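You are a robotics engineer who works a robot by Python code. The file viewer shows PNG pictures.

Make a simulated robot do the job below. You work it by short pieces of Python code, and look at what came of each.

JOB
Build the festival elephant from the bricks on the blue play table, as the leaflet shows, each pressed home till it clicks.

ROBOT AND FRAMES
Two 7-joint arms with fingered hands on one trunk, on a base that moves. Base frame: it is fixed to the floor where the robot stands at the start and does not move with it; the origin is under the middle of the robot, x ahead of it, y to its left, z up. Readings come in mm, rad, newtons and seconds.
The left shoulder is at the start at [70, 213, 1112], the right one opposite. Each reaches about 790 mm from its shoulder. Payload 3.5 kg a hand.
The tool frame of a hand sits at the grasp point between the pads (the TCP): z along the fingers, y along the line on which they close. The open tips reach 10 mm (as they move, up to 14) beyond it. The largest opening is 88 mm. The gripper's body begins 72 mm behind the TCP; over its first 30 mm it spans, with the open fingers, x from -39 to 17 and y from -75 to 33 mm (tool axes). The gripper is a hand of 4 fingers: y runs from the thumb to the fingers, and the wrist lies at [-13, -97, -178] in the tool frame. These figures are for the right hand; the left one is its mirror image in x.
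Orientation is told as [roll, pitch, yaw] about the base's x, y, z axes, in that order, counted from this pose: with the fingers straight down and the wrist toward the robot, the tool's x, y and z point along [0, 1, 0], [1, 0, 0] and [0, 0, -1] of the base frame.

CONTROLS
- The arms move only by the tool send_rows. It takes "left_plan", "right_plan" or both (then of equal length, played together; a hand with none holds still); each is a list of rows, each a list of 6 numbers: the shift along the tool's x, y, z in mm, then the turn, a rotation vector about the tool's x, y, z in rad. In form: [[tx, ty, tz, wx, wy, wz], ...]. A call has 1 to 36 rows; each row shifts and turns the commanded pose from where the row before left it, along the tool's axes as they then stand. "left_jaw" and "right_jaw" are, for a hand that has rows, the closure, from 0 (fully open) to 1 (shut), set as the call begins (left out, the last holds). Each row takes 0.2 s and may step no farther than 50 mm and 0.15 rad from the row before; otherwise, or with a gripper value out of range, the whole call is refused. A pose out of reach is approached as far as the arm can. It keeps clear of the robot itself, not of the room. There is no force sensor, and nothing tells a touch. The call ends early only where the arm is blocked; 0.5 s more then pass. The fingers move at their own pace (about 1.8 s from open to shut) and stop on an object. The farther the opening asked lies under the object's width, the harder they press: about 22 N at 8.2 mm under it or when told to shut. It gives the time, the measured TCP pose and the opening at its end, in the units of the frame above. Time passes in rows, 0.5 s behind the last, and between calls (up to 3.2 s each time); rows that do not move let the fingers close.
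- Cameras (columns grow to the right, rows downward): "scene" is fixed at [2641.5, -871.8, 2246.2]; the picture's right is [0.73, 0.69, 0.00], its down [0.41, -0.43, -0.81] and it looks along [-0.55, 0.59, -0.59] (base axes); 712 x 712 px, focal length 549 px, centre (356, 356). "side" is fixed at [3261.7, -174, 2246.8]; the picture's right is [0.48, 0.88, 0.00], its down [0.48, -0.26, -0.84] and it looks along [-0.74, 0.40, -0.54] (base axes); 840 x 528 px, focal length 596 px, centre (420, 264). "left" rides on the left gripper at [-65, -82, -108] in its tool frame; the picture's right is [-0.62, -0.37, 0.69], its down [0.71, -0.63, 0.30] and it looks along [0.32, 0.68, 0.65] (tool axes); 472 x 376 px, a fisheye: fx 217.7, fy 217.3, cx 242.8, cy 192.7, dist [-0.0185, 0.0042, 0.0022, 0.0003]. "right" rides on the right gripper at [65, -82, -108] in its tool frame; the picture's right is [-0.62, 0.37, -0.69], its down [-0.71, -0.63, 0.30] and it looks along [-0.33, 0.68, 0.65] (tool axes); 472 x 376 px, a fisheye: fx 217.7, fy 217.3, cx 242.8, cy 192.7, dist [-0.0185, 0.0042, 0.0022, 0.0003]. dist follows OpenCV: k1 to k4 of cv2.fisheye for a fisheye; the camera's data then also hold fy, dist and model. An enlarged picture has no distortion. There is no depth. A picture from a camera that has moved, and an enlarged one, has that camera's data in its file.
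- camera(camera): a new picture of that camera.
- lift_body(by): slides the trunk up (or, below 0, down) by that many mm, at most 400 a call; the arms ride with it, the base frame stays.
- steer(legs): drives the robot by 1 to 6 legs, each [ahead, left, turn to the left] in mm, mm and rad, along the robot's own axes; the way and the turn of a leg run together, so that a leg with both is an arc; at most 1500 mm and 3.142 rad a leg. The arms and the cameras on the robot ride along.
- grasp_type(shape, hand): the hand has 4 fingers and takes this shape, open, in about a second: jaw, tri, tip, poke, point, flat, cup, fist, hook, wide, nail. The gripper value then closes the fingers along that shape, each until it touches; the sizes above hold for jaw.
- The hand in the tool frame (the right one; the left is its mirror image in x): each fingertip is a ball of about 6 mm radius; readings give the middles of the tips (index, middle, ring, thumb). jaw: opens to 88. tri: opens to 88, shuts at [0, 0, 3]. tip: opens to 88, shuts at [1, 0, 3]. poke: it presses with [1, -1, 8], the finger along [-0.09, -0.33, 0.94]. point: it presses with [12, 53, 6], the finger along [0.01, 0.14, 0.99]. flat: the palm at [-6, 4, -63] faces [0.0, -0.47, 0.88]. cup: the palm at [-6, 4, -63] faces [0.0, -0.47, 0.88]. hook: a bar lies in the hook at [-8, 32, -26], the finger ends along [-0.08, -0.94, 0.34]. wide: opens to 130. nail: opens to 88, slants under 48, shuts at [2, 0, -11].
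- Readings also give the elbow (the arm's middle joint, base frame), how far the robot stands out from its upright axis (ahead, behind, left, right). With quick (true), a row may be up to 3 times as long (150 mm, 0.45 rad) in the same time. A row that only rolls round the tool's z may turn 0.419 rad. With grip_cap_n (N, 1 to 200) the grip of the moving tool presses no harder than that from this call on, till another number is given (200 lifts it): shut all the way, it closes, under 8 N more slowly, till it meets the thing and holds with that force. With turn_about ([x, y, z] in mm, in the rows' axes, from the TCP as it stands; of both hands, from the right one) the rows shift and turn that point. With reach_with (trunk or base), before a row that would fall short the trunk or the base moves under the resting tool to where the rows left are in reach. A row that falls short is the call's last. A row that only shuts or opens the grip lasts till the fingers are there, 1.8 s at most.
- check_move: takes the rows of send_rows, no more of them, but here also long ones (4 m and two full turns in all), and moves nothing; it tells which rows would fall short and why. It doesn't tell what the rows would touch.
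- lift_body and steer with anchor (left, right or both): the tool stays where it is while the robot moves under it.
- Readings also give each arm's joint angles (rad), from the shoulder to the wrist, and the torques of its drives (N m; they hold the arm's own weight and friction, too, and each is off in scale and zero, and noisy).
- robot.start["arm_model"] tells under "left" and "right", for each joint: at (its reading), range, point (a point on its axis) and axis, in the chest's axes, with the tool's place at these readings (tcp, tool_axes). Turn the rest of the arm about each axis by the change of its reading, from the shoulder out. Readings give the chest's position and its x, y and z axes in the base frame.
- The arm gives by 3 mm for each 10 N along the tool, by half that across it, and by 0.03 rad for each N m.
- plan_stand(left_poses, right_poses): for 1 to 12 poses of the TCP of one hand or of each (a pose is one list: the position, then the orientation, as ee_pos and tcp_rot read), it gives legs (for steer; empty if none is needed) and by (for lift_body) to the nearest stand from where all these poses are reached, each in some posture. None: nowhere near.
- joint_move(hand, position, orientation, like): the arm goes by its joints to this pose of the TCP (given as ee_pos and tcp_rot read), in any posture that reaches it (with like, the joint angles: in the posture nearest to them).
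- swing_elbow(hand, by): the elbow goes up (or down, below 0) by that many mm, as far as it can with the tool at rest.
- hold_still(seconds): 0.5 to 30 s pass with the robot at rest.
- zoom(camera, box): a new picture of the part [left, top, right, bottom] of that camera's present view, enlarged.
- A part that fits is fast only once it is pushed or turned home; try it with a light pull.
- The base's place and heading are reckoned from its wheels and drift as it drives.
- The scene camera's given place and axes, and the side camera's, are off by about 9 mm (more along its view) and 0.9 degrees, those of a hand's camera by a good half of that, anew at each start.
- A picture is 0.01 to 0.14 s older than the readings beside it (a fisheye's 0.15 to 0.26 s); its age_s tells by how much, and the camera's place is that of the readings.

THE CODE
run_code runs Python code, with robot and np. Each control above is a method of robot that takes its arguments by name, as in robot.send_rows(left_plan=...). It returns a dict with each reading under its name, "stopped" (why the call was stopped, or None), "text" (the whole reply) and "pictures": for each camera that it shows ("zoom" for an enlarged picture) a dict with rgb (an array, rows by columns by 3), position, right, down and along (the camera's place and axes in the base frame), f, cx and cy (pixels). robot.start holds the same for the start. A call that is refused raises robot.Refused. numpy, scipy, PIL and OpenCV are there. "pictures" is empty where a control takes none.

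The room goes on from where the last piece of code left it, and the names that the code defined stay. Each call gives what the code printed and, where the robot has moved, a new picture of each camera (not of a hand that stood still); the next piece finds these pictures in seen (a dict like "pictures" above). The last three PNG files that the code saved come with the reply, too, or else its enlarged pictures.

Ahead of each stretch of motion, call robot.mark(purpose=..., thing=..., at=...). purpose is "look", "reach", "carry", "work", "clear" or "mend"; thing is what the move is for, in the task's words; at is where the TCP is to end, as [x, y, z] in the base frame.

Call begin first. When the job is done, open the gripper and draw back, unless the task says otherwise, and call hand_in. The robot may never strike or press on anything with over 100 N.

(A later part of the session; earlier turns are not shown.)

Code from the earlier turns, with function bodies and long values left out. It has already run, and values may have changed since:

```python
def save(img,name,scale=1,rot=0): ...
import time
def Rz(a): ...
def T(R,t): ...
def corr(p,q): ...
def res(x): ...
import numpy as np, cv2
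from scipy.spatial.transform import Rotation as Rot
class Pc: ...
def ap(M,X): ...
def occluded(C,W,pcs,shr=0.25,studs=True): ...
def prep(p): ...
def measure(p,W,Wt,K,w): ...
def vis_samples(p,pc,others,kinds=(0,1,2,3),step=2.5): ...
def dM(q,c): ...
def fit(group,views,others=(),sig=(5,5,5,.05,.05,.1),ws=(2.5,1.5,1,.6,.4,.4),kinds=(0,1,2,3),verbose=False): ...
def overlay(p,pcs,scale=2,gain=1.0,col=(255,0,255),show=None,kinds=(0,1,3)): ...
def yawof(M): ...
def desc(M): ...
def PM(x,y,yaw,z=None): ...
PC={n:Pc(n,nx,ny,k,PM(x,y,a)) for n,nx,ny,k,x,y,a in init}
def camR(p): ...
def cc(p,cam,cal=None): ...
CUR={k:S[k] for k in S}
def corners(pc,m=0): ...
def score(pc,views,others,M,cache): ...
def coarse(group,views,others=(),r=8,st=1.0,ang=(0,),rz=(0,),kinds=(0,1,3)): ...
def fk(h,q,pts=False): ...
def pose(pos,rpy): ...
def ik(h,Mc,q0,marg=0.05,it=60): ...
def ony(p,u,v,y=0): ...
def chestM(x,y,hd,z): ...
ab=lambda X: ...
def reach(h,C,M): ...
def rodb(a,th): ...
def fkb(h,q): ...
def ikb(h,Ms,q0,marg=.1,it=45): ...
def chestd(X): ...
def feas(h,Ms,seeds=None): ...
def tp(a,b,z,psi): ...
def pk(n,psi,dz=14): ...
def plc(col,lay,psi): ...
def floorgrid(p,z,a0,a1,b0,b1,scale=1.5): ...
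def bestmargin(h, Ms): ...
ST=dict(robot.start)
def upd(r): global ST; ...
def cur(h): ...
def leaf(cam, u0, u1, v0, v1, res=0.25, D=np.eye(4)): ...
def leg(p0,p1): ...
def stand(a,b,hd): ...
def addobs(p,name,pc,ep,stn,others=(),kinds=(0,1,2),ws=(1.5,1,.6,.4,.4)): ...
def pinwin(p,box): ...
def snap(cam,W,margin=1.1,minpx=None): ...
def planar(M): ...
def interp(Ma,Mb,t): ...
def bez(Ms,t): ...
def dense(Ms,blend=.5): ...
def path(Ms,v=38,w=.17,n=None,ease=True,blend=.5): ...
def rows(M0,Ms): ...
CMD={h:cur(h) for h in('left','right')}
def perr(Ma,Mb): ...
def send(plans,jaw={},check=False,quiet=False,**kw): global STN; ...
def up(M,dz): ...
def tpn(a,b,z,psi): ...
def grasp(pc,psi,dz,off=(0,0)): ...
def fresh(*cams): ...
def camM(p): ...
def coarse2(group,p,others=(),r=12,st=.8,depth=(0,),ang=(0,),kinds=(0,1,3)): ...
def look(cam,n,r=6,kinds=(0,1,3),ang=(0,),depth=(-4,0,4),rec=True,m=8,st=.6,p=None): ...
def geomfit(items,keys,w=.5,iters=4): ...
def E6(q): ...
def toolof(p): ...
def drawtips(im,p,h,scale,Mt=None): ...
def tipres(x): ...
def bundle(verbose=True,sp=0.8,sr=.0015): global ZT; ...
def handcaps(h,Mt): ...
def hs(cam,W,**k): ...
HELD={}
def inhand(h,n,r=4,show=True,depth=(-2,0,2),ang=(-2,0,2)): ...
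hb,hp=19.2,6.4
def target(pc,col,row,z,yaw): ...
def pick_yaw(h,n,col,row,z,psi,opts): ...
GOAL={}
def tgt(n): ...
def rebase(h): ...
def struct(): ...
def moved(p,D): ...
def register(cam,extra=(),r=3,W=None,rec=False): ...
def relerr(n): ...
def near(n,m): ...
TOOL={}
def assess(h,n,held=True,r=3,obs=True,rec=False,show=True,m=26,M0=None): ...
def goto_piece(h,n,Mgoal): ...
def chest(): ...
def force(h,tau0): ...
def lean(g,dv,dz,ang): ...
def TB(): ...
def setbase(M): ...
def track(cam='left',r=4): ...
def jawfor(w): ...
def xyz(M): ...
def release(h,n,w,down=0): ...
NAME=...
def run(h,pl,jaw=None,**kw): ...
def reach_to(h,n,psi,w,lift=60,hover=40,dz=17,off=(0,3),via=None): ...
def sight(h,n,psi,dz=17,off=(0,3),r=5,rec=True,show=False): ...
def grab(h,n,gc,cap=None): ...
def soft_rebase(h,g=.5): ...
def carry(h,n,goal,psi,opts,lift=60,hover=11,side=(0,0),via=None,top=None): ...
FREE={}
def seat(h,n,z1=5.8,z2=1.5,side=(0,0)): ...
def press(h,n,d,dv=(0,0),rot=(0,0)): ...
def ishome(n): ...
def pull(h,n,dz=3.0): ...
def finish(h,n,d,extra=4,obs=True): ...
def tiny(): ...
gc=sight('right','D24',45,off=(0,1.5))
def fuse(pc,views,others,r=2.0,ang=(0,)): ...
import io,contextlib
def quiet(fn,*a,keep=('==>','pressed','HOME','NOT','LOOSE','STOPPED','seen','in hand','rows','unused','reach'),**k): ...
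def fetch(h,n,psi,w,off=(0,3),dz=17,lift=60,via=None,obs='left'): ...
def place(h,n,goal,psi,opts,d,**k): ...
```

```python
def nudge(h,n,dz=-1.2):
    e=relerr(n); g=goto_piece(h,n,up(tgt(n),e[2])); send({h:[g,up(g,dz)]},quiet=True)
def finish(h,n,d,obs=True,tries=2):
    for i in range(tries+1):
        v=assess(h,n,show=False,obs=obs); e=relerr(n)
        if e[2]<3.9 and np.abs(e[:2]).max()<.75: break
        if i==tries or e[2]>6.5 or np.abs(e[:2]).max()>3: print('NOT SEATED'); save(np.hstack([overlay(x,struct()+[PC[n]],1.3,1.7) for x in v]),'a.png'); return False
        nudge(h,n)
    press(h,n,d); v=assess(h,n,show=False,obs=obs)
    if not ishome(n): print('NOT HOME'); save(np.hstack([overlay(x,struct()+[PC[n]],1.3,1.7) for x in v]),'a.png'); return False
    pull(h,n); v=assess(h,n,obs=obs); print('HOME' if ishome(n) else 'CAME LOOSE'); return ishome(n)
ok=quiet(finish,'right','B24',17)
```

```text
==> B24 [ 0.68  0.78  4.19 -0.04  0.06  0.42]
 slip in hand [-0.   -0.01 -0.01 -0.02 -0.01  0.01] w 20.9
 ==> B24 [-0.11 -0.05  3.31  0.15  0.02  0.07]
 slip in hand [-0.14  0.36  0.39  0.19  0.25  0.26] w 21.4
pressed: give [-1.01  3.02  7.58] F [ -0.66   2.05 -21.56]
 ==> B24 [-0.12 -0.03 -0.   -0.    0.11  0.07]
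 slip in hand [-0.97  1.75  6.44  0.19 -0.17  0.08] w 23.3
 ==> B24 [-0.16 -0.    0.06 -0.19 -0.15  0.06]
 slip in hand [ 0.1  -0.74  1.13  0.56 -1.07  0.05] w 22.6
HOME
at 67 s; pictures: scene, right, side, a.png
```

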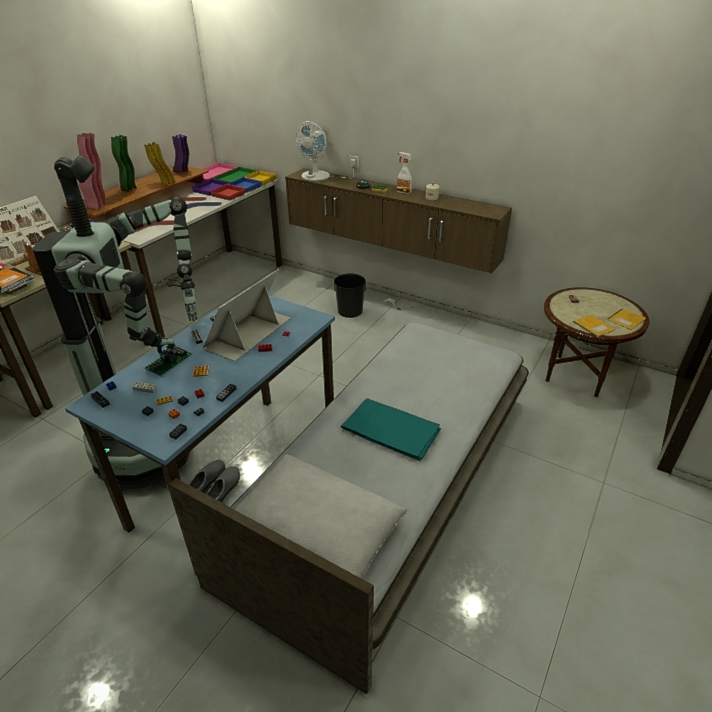

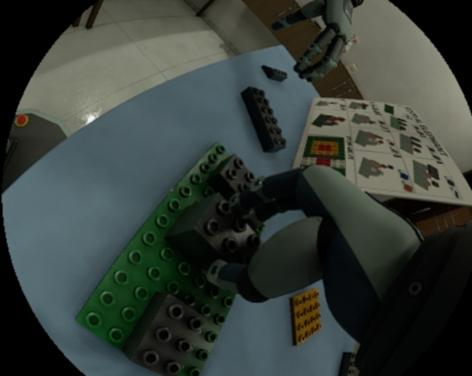

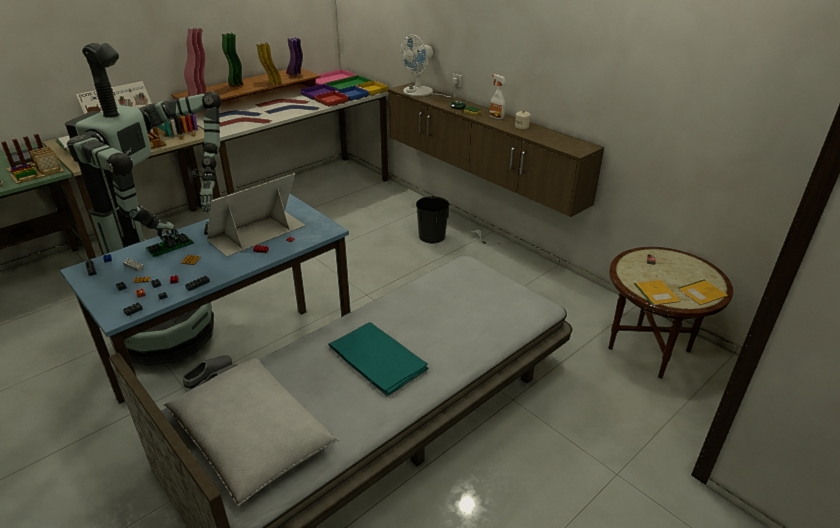

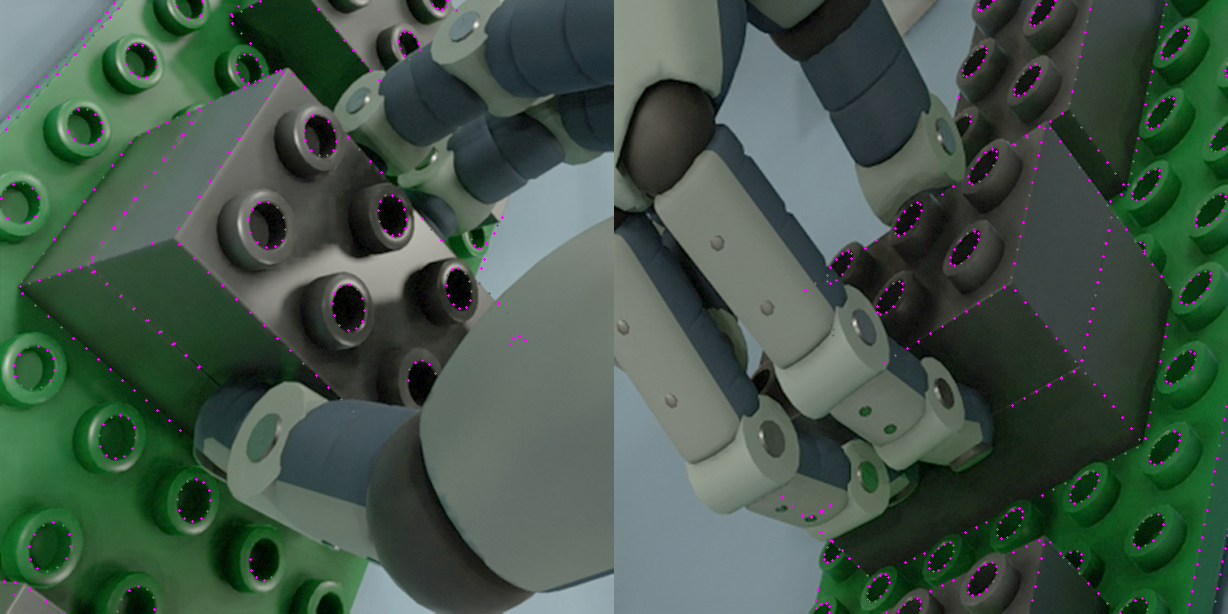

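```python
def lifted(h,n):
    o='left' if h=='right' else 'right'; zs=[]
    for cam in(h,o):
        D,p=quiet(register,cam,[PC[n]],W=near(n,26) if cam==h else None); c=tgt(n)[:3,3]; zs.append((ap(np.linalg.inv(D),c)-c)[2]+(.8 if cam==h else -.3))
    print('lifted',np.array(zs)); return float(np.clip(np.mean(zs),0,6))
def letgo(h,n,w):
    d=lifted(h,n)+.3
    robot.mark(purpose='clear',thing=NAME[n],at=xyz(up(CMD[h],-d)))
    if d>2.2: send({h:[up(CMD[h],-d)]},quiet=True); d=0
    release(h,n,w,down=d)
letgo('right','B24',50)
quiet(fetch,'right','A24',4,54,lift=60)
ok=quiet(place,'right','A24',(1.5,2.5,hp+hb),90,(90,-90),15,lift=85)
```

```text
lifted [3.58 2.29]
right 16 rows; err [ 0.99 -1.67 -1.44  0.    0.   -0.16] w 52.7 q [ 1.59  0.82 -0.04  0.89 -0.25 -0.07 -0.27] chest z 1248.5
seen A24 [1088.13 -282.3   780.13    0.29   -0.    -73.9 ] inl 0.99 n 187
right 1 rows; err [ 0.03  1.57  0.24 -0.04 -0.07 -0.1 ] w 24.0 q [ 1.37  0.79  0.06  0.72 -0.27 -0.07 -0.21] chest z 1248.5
in hand A24 [ -1.85   0.97 -16.99  -0.3   -0.55 178.3 ] inl 0.99 n 147
right 18 rows; err [-0.26 -1.27 -1.27  0.11  0.18 -0.27] w 22.3 q [ 1.8   0.17  0.06  2.03 -0.57  0.4  -1.41] chest z 1249.2
 ==> A24 [ 0.67 -1.78 12.24 -1.54 -0.54  0.93]
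 slip in hand [ 0.74  0.07 -0.22  0.72 -1.27  1.02] w 22.3
 ==> A24 [-0.11  2.21  4.14 -0.11  0.14  0.04]
 slip in hand [ 0.11  0.18  0.59 -0.14 -0.45 -0.06] w 22.8
 ==> A24 [-0.1   2.19  4.08 -0.15  0.08  0.03]
 slip in hand [-0.19  0.22  0.15  0.03 -0.09  0.04] w 22.8
 ==> A24 [-0.17  2.14  4.1  -0.12  0.08  0.12]
 slip in hand [-0.24  0.02  0.17 -0.24 -0.4   0.42] w 22.8
NOT SEATED
at 84 s; pictures: scene, right, side, a.png
```

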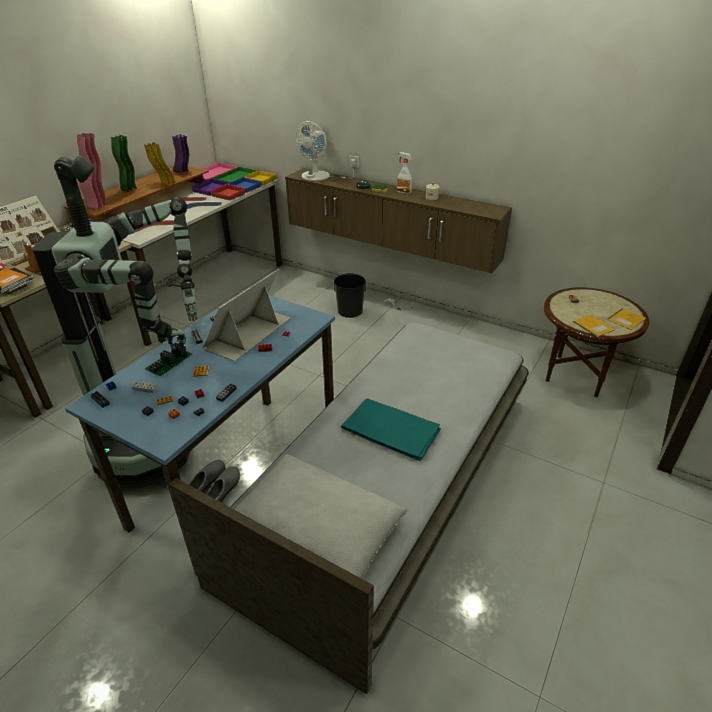

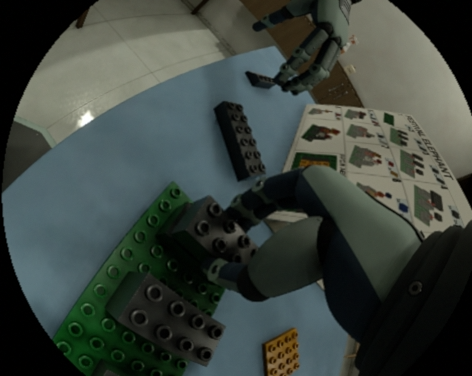

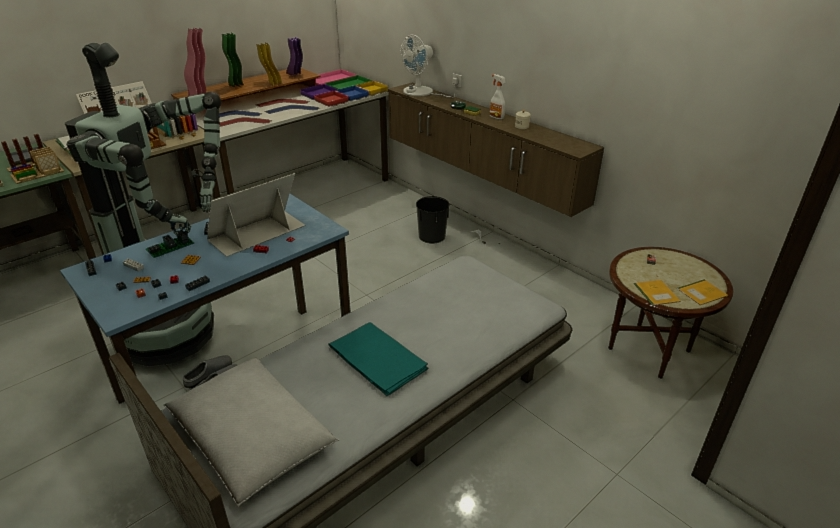

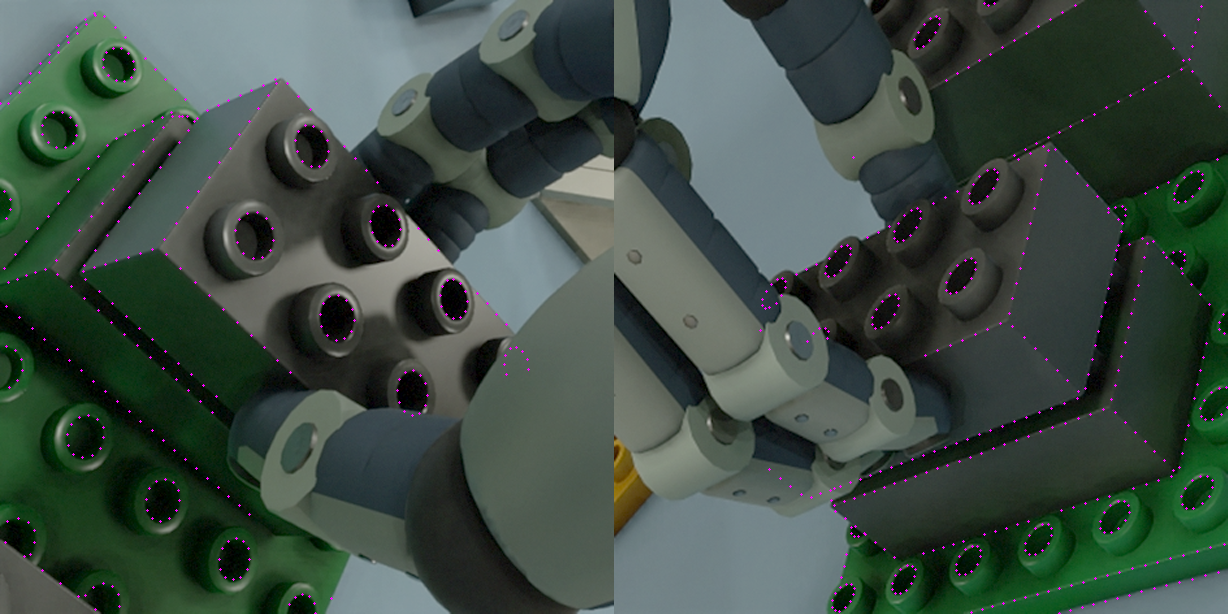

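```python
v=assess('right','A24',show=False)
print(ST['t'],perr(cur('right'),CMD['right']),FREE['right'][1],perr(FREE['right'][2]@TOOL['right'],CMD['right']))
print(PC['base'].M[:3,:3].T@perr(FREE['right'][2]@TOOL['right'],CMD['right'])[:3])
save(np.zeros((4,4,3),np.uint8),'t.png')
```

```text
reg right [-3.19  0.2  -1.36 -0.14 -0.12  0.22] inl 0.91 n 376 sd [0.1  0.1  0.23]
 reg left [-1.34 -0.76 -0.45 -0.04  0.03  0.09] inl 0.94 n 759 sd [0.2  0.19 0.17]
    right [-0.38  2.3   3.94 -0.01  0.36  0.12] 0.93/120 | left [-0.56  1.5   4.4  -0.3  -0.09 -0.01] 0.94/113
 ==> A24 [-0.16  2.12  4.08 -0.14  0.07  0.1 ] sd [0.18 0.19 0.21 0.24 0.18 0.17]
 slip in hand [ 0.02  0.01 -0.02  0.01 -0.02 -0.01] w 22.8
84.1 [ 3.55  0.21  5.1   0.25 -0.52 -0.52] [-0.26 -1.27 -1.27] [ 5.8   2.02  4.07  0.09 -0.56 -0.25]
[-0.82  6.09  4.07]
at 84 s; pictures: none, as the robot has not moved
```

```python
robot.mark(purpose='mend',thing=NAME['A24'],at=xyz(up(cur('right'),-4)))
g=CMD['right']; B=PC['base'].M[:3,:3]
g1=T(g[:3,:3],g[:3,3]+B@[0,2.6,3.0]); g2=up(g1,3.2)
send({'right':[g1,g2]}); 
for i in range(3):
    fresh('right'); print(CUR['right']['position']); time.sleep(.7)
v=assess('right','A24',show=False); save(np.zeros((4,4,3),np.uint8),'t.png')
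```

```text
right 2 rows; err [ 2.01  0.39 -0.1  -0.09 -0.3  -0.12] w 22.5 q [ 1.78  0.15  0.07  2.03 -0.57  0.47 -1.42] chest z 1249.3
[595.8 -93.2 932.4]
[595.8 -93.2 932.4]
[595.8 -93.2 932.4]
 reg right [-1.78 -1.69 -0.31 -0.21 -0.03  0.44] inl 0.9 n 369 sd [0.1  0.11 0.25]
 reg left [-1.73 -0.82 -0.46 -0.02  0.05  0.24] inl 0.93 n 761 sd [0.2  0.19 0.16]
    right [-0.25  2.2   3.99 -0.03  0.22  0.52] 0.96/124 | left [-0.26  1.73  4.3  -0.31 -0.13  0.2 ] 0.96/112
 ==> A24 [-0.06  2.08  4.12 -0.14 -0.01  0.42] sd [0.18 0.19 0.22 0.24 0.18 0.17]
 slip in hand [ 0.45 -0.16 -0.73 -0.09  0.19  0.33] w 22.5
at 85 s; pictures: scene, side
```

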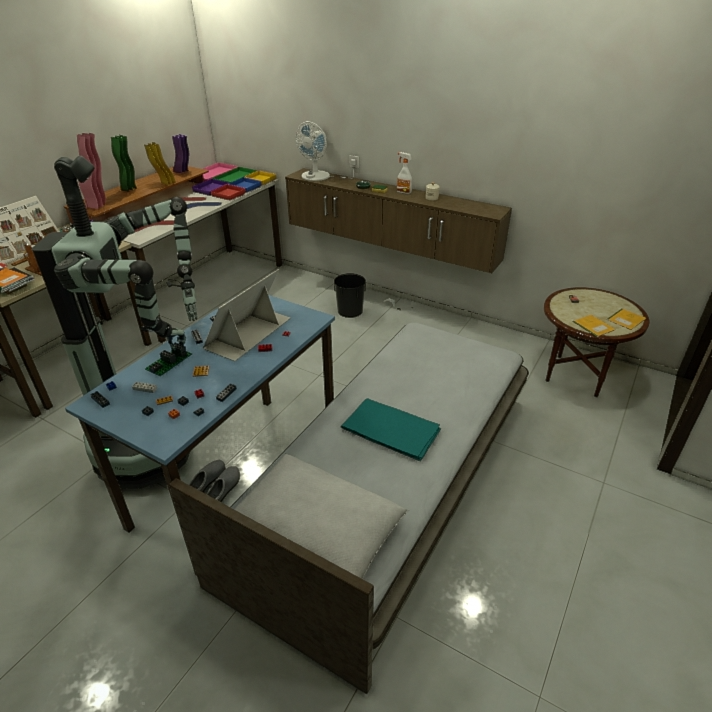

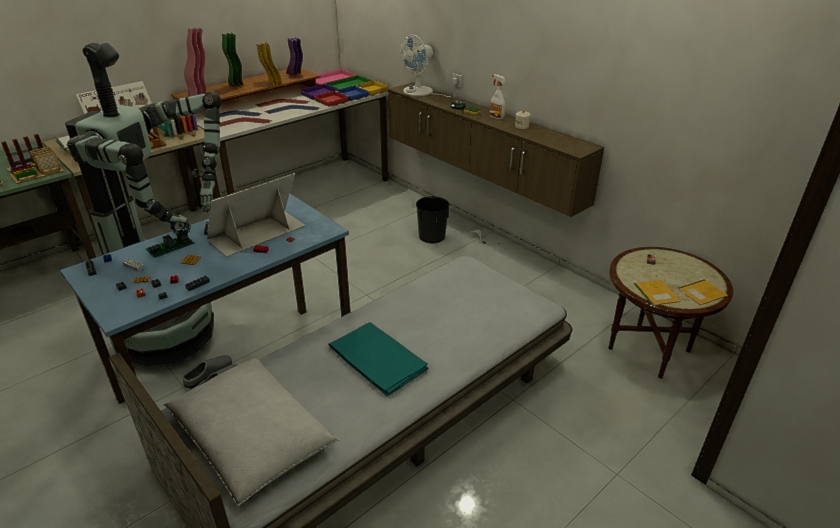

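```python
g=CMD['right']
send({'right':[up(g,2.5)]})
v=assess('right','A24',show=False); save(np.zeros((4,4,3),np.uint8),'t.png')
```

```text
right 1 rows; err [ 1.91 -0.61 -0.5  -0.09 -0.3  -0.12] w 22.5 q [ 1.78  0.16  0.07  2.04 -0.57  0.47 -1.42] chest z 1249.4
 reg right [-2.04 -0.21  0.8  -0.14 -0.01  0.34] inl 0.89 n 375 sd [0.1  0.1  0.25]
 reg left [-1.97 -0.69 -0.49 -0.02  0.06  0.25] inl 0.95 n 762 sd [0.2  0.19 0.16]
    right [1.09 2.84 7.52 0.16 0.08 0.57] 0.94/124 | left [ 1.23  2.44  7.81 -0.14 -0.38  0.51] 0.92/110
 ==> A24 [ 1.32  2.68  7.69  0.   -0.2   0.57] sd [0.18 0.19 0.21 0.24 0.18 0.17]
 slip in hand [0.03 0.14 0.12 0.15 0.12 0.14] w 22.5
at 85 s; pictures: scene, side
```

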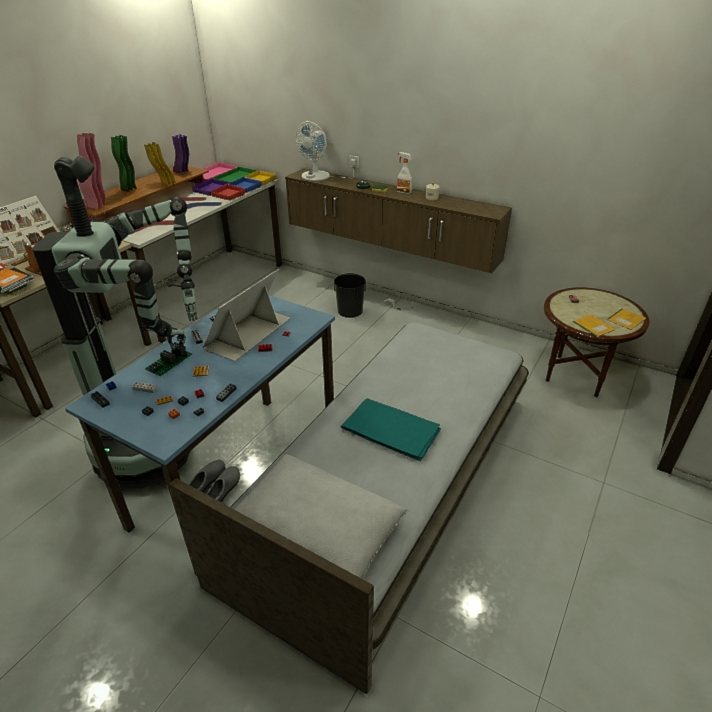

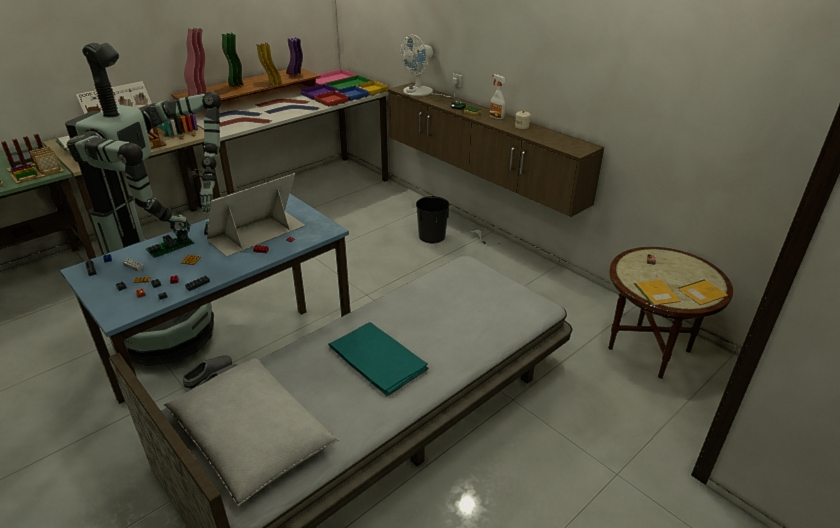

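```python
def align(h,n,z=6.2,side=(0,0)):
    Tg=tgt(n); Tg=T(Tg[:3,:3],Tg[:3,3]+PC['base'].M[:3,:2]@np.array(side,float))
    g=goto_piece(h,n,up(Tg,z)); dz=CMD[h][2,3]-g[2,3]
    send({h:[up(g,dz*.6),up(g,dz*.2),g] if dz>3 else [up(g,dz*.4),g]},quiet=True)
def seat(h,n,z2=2.2):
    FREE[h]=(np.array(ST[h+'_joint torques']),cur(h)[:3,3]-CMD[h][:3,3],CMD[h]@np.linalg.inv(TOOL[h]))
    z1=max(relerr(n)[2]-.7,5.0); g=goto_piece(h,n,up(tgt(n),z1))
    send({h:[g,up(g,(z2-z1)*.4),up(g,z2-z1)]},quiet=True)
def approach(h,n,obs=True):
    for i in range(3):
        e=relerr(n)
        if e[2]<8 and np.abs(e[:2]).max()<1.3 and np.abs(e[3:]).max()<1.3 and i>0: return
        align(h,n,z=6.8 if i==0 else max(5.6,e[2]-.6)); assess(h,n,show=False,obs=obs)
def place(h,n,goal,psi,opts,d,**k):
    carry(h,n,goal,psi,opts,hover=14,**k); assess(h,n,rec=True,show=False); e=relerr(n)
    assert np.abs(e[:2]).max()<6 and 8<e[2]<19 and np.abs(e[3:]).max()<5
    approach(h,n); seat(h,n); return finish(h,n,d,tries=1)
quiet(approach,'right','A24'); seat('right','A24'); ok=quiet(finish,'right','A24',16,tries=1)
```

```text
==> A24 [-0.55 -0.38  6.84  0.2   0.36 -2.66]
 slip in hand [-0.01  0.14  0.03 -0.11  0.54 -2.71] w 22.7
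 ==> A24 [-0.46 -1.23  5.91  0.67  0.1  -1.1 ]
 slip in hand [-0.2   0.1   0.25  0.03  0.01 -0.67] w 22.7
 ==> A24 [1.13 1.9  4.22 0.03 0.15 1.07]
 slip in hand [ 0.08 -0.19 -0.33 -0.16  0.37  0.79] w 22.3
 ==> A24 [ 0.04  1.23  4.18 -0.13  0.16  1.49]
 slip in hand [-0.21  0.06  0.65 -0.29 -0.03  1.31] w 22.3
NOT SEATED
at 88 s; pictures: scene, right, side, a.png
```

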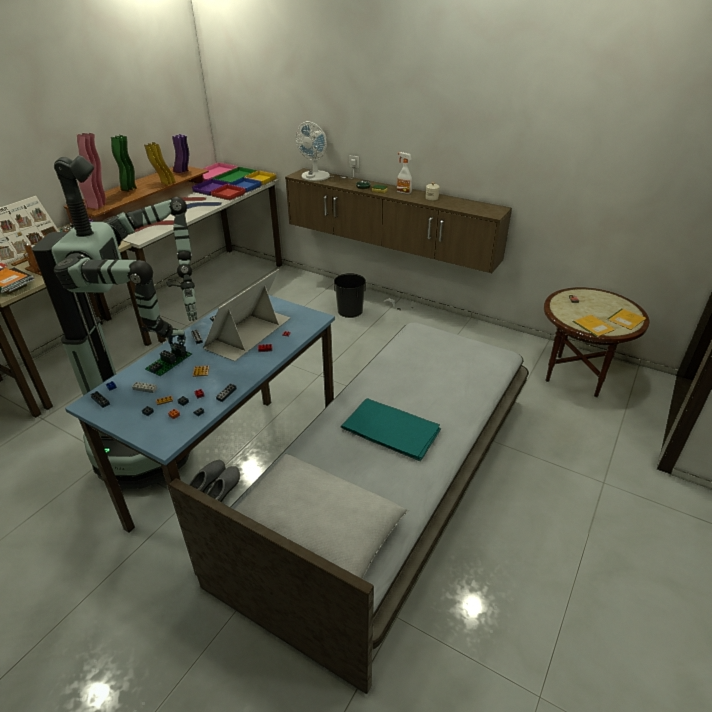

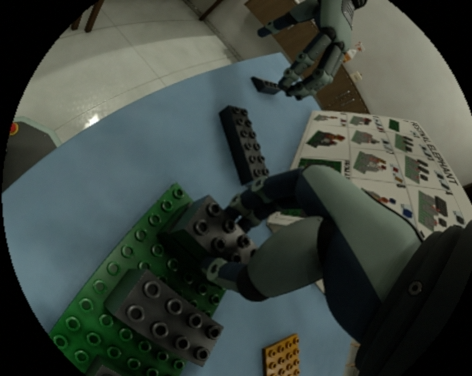

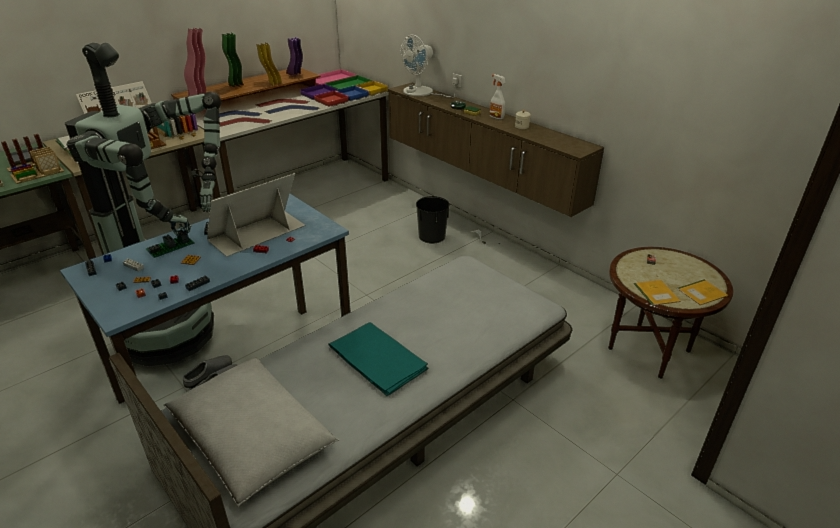

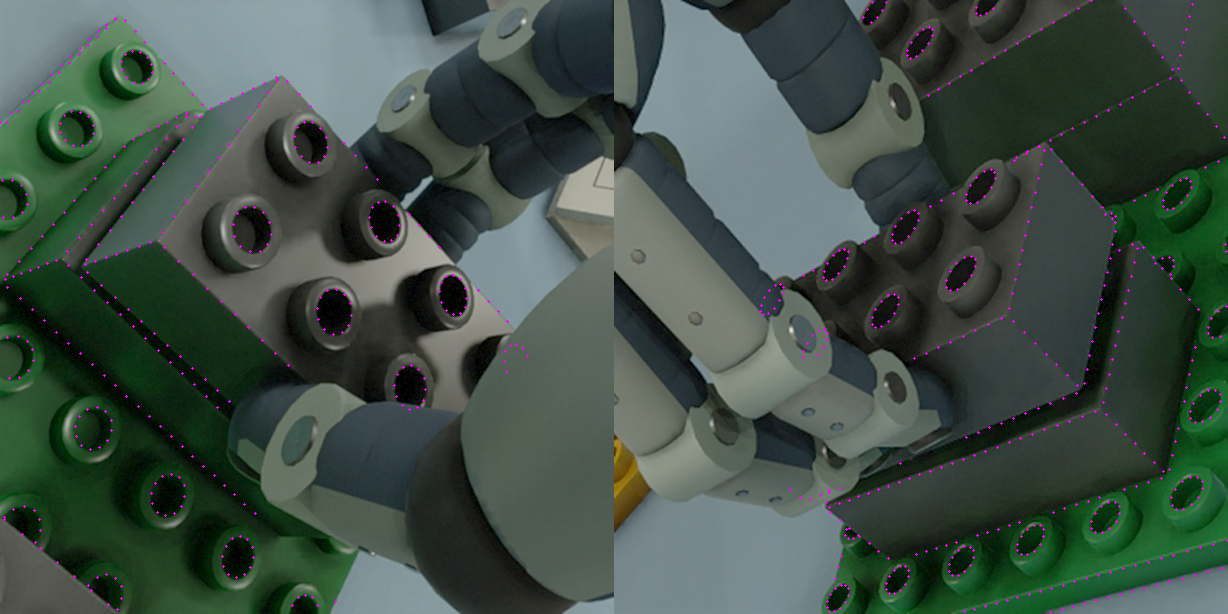

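```python
def slide(h,n,ease=1.8,down=1.5,gain=1.0):
    e=relerr(n); g=goto_piece(h,n,up(tgt(n),e[2])); g=interp(CMD[h],g,gain)
    send({h:[up(interp(CMD[h],g,.4),ease),up(g,ease),up(g,ease),up(g,ease-down)]},quiet=True)
slide('right','A24',ease=2.2,down=1.2,gain=.8)
v=assess('right','A24'); print(ST['right_joint angles'],ST['right_fingertips'])
```

```text
reg right [-2.02  1.32 -0.23 -0.14 -0.05  1.12] inl 0.91 n 381 sd [0.1  0.1  0.23]
 reg left [-2.07  0.35 -0.4  -0.03  0.05  0.93] inl 0.96 n 748 sd [0.21 0.19 0.17]
    right [-0.28  0.15  3.49  0.16 -0.22  0.08] 0.90/124 | left [-0.34 -0.49  4.01 -0.14 -0.74 -0.12] 0.94/108
 ==> A24 [-0.01 -0.02  3.7   0.02 -0.57  0.02] sd [0.18 0.19 0.22 0.24 0.19 0.18]
 slip in hand [ 0.09 -0.04 -0.6   0.61 -0.17  0.33] w 22.2
[1.77, 0.157, 0.084, 2.019, -0.546, 0.445, -1.422] [[8.4, 17.3, 2.5], [-6.6, 17.2, 2.6], [-22.0, -4.3, -54.8], [-0.1, -20.9, 1.9]]
at 89 s; pictures: scene, side, a.png
```

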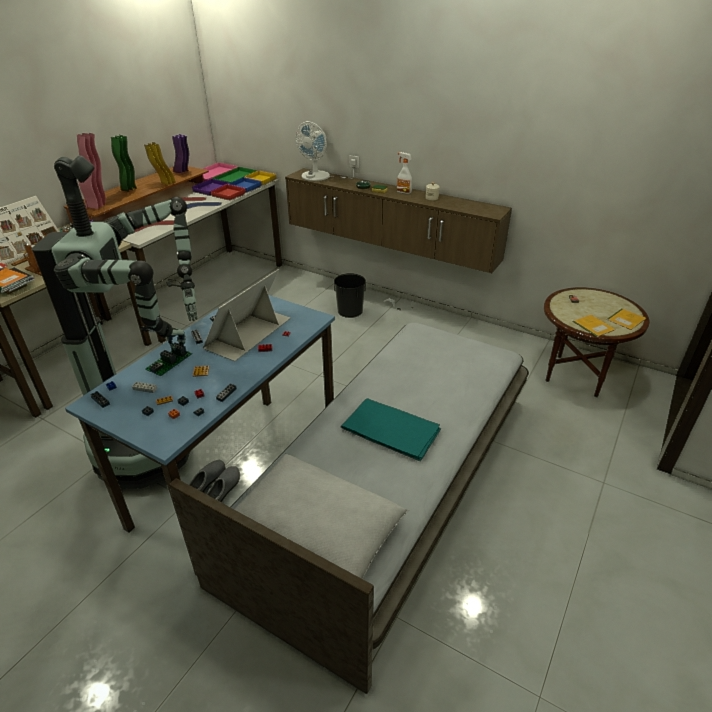

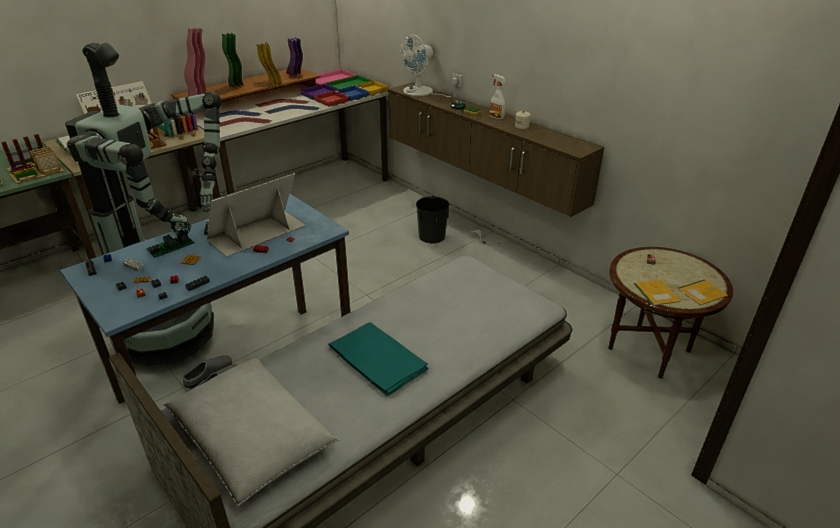

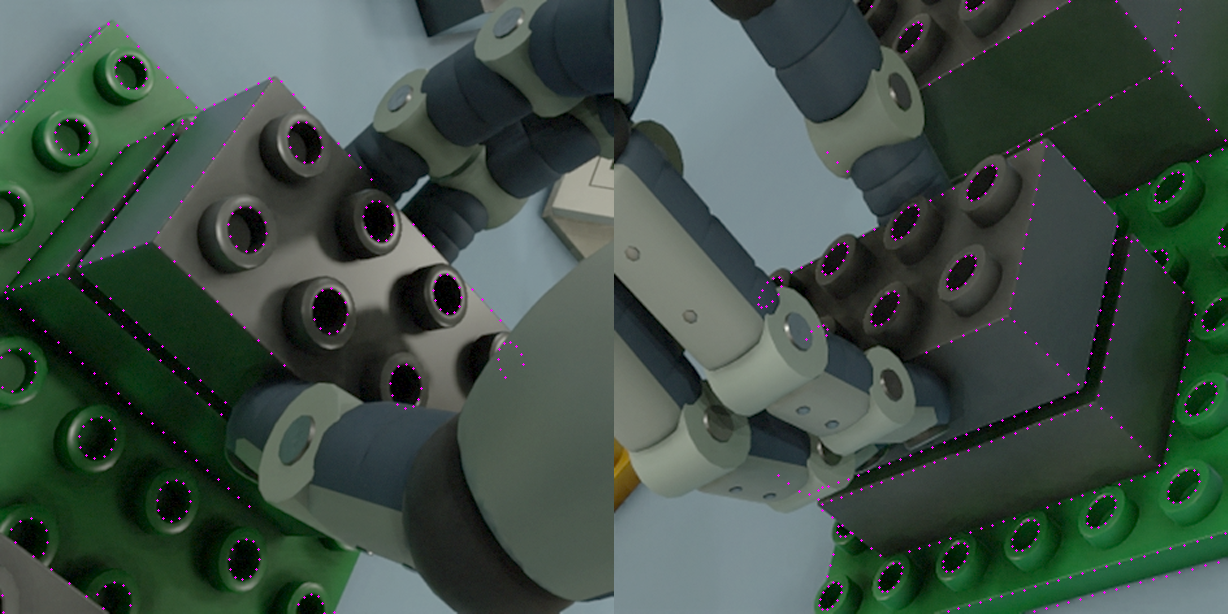

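```python
def nudge(h,n): slide(h,n,ease=1.4,down=1.4,gain=.8)
def pull(h,n,dz=2.2):
    g=CMD[h]; neu=FREE[h][2]@TOOL[h]; neu=T(g[:3,:3],np.r_[g[:2,3],neu[2,3]])
    robot.mark(purpose='work',thing='try the '+NAME[n]+' with a light pull',at=xyz(up(neu,dz)))
    send({h:path([g,up(neu,dz)],v=6,ease=False)},quiet=True)
ok=quiet(finish,'right','A24',17,tries=0)
```

```text
==> A24 [ 0.01  0.    3.73  0.03 -0.59  0.02]
 slip in hand [-0.03  0.01  0.01  0.02  0.01  0.01] w 22.2
pressed: give [ 0.2   2.88 11.92] F [ -1.15   3.47 -25.46]
 ==> A24 [-0.06 -0.02  0.03  0.05  0.16  0.05]
 slip in hand [-0.37  0.92  4.01 -0.2  -0.02  0.2 ] w 23.6
 ==> A24 [-0.02 -0.01  0.08  0.06  0.18  0.01]
 slip in hand [ 0.16 -0.48 -1.16 -0.41 -0.15 -0.01] w 22.6
HOME
at 91 s; pictures: scene, right, side, a.png
```

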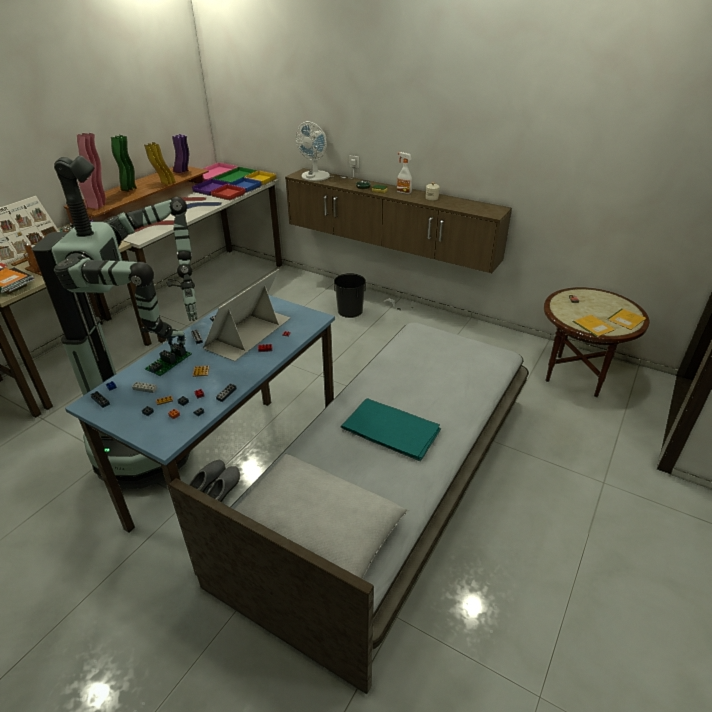

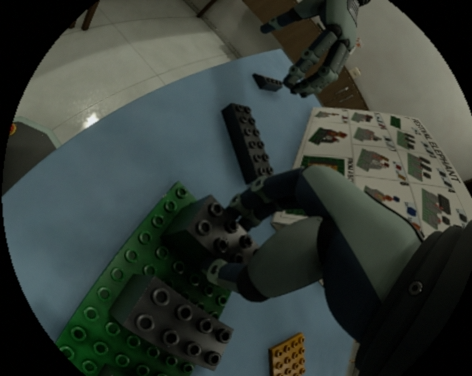

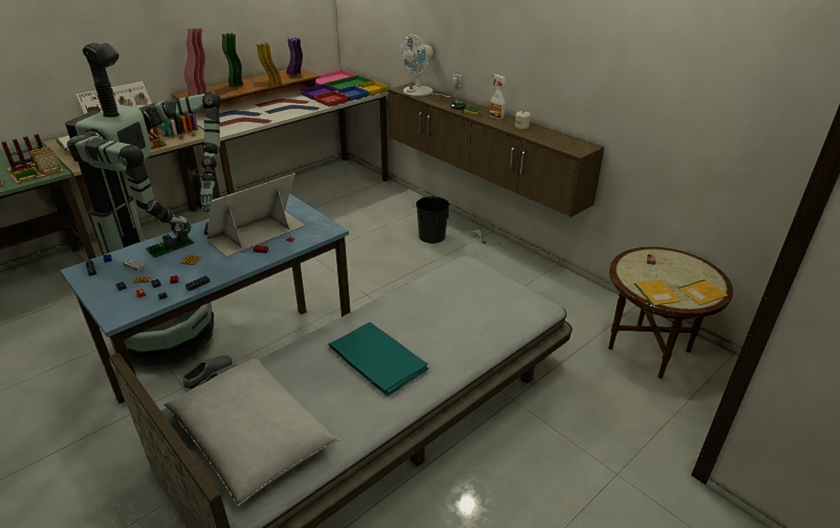

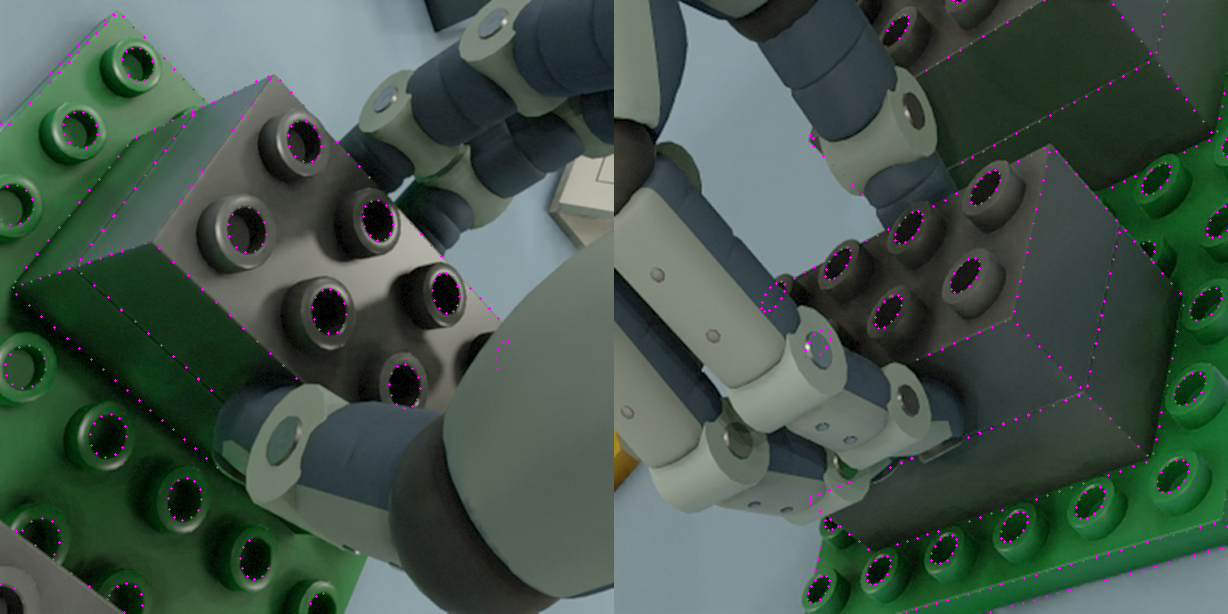

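```python
letgo('right','A24',46)
quiet(fetch,'right','a22',85,48,lift=60,off=(0,2))
ok=quiet(place,'right','a22',(9.5,2.5,hp+hb),90,(0,90,180,-90),11,lift=70)
```

```text
lifted [0.13 0.44]
right 13 rows; err [-0.36 -2.57  0.06  0.2  -0.21 -0.18] w 46.7 q [ 1.61  0.78 -0.07  1.01 -0.82 -0.54 -1.29] chest z 1251.1
seen a22 [ 947.24 -169.67  780.02   -0.08   -0.19    8.15] inl 0.98 n 133
right 1 rows; err [ 1.37 -1.38  1.25  0.18 -0.11 -0.44] w 23.2 q [ 1.36  0.77  0.13  0.78 -0.82 -0.59 -1.27] chest z 1251.1
in hand a22 [  0.28   0.14 -16.48   0.13  -1.4  178.95] inl 0.94 n 109
right 12 rows; err [-1.33 -0.2  -1.22  0.02 -0.14 -0.06] w 21.9 q [ 1.79  0.47 -0.22  2.15 -0.79  0.25 -1.84] chest z 1251.7
 ==> a22 [ 0.1  -1.58 14.08 -1.02 -0.29  2.37]
 slip in hand [ 0.07  0.49  0.35  0.28 -0.78  2.27] w 21.9
 ==> a22 [-0.79  1.15  6.43  0.39  0.05  0.67]
 slip in hand [-0.13 -0.19 -0.23 -0.2   0.1   0.26] w 21.9
 ==> a22 [ 0.53 -0.29  4.15  0.96  0.45 -3.94]
 slip in hand [ 0.23  0.74  0.51  0.04  0.91 -3.83] w 22.4
 ==> a22 [-0.12 -0.04  3.42 -0.55  0.06  0.2 ]
 slip in hand [-0.48 -0.1  -0.4  -0.37 -0.72  1.79] w 21.9
pressed: give [1.1  1.04 5.36] F [ -0.35   1.89 -15.42]
 ==> a22 [-0.13 -0.04 -0.09 -0.14  0.19  0.15]
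 slip in hand [-0.18  0.51  1.43 -0.06  0.34  0.12] w 23.2
 ==> a22 [-0.2  -0.   -0.07 -0.15  0.3   0.22]
 slip in hand [ 0.53 -0.23 -1.05 -0.19 -0.02  0.05] w 22.1
HOME
at 109 s; pictures: scene, right, side, a.png
```

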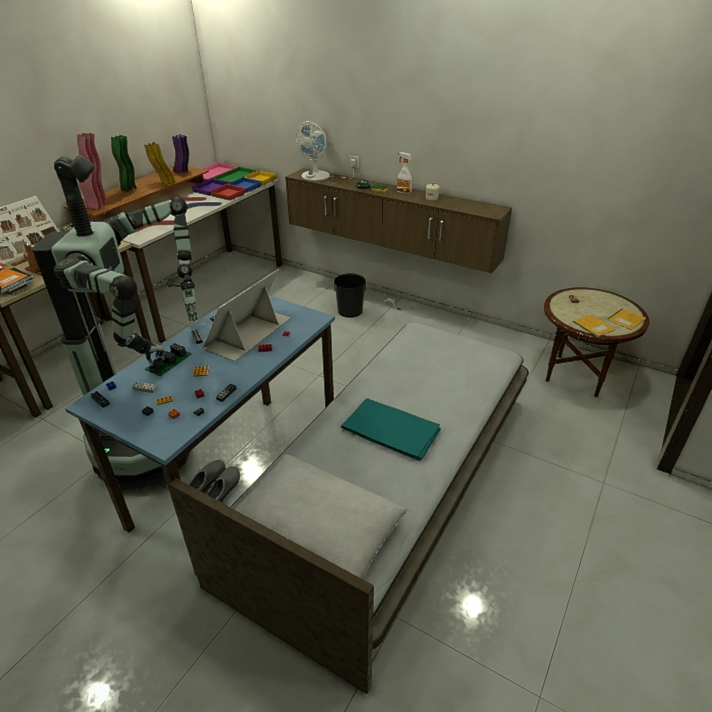

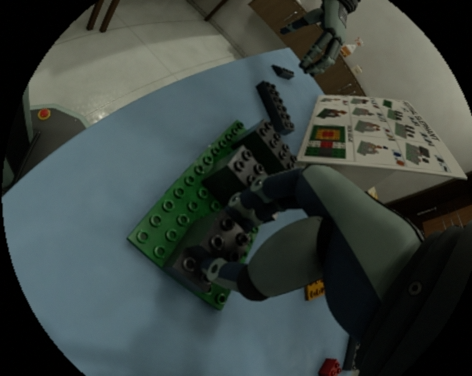

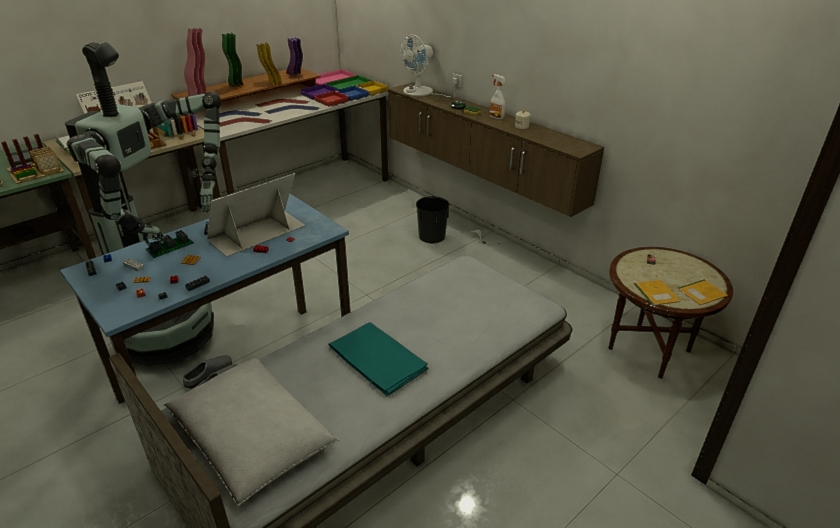

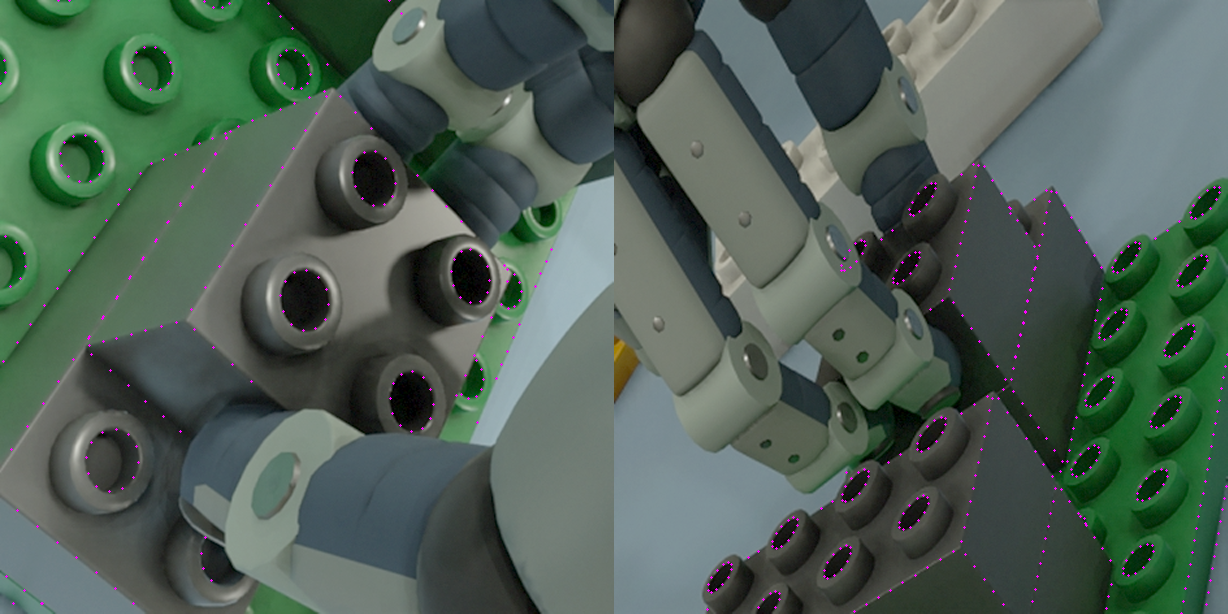

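```python
GRIP={'c':1.0}
def grab(h,n,gc,cap=None):
    c=CMD[h]; mid=up(gc,(c[2,3]-gc[2,3])*.55)
    run(h,path([c,mid,gc],v=18),quiet=True)
    send({h:[gc]},jaw={h:GRIP['c']},**({} if cap is None else dict(grip_cap_n=cap))); fresh(h); HELD.pop((h,n),None)
    return inhand(h,n)
letgo('right','a22',46)
GRIP['c']=jawfor(23)
quiet(fetch,'right','F26',5,54,lift=60,off=(0,2)); print(ST['right_fingertips'])
quiet(carry,'right','F26',(3.5,3.5,hp+2*hb),0,(0,180),hover=14,lift=100); v=quiet(assess,'right','F26',rec=True); print(ST['right_fingertips'])
```

```text
lifted [1.84 0.5 ]
right 14 rows; err [-1.02 -1.   -0.64  0.03 -0.11  0.09] w 52.9 q [1.6  0.3  0.14 0.94 0.2  0.   0.02] chest z 1251.3
seen F26 [1033.08  -20.1   776.97    0.51    0.14  -73.56] inl 0.99 n 248
right 1 rows; err [-0.15  0.05  0.79 -0.25 -0.31  0.12] w 26.1 q [ 1.41  0.27  0.16  0.71  0.18 -0.05  0.04] chest z 1251.3
in hand F26 [ -0.95   4.78 -15.84  -0.23  -0.17 178.87] inl 0.68 n 71
[[6.8, 20.3, 2.6], [-7.6, 19.9, 3.6], [-20.3, -6.3, -49.8], [1.7, -19.5, 2.5]]
right 14 rows; err [ 1.42  0.41 -0.91  0.17  0.05  0.02] w 27.5 q [ 1.75 -0.23  0.54  2.15  1.19  0.62  1.31] chest z 1250.8
    (right unused) | left [-5.23 -0.36 13.69 -0.7   1.52 -0.91] 0.70/67
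 ==> F26 [-5.29 -0.45 13.75 -0.68  1.5  -0.92]
 slip in hand [ 4.36  0.5  -0.91  0.51 -1.25 -1.04] w 27.5
[[6.8, 20.3, 2.6], [-7.1, 20.6, 3.4], [-20.8, -3.9, -55.2], [-0.5, -20.2, 1.6]]
at 121 s; pictures: scene, right, side, a.png
```

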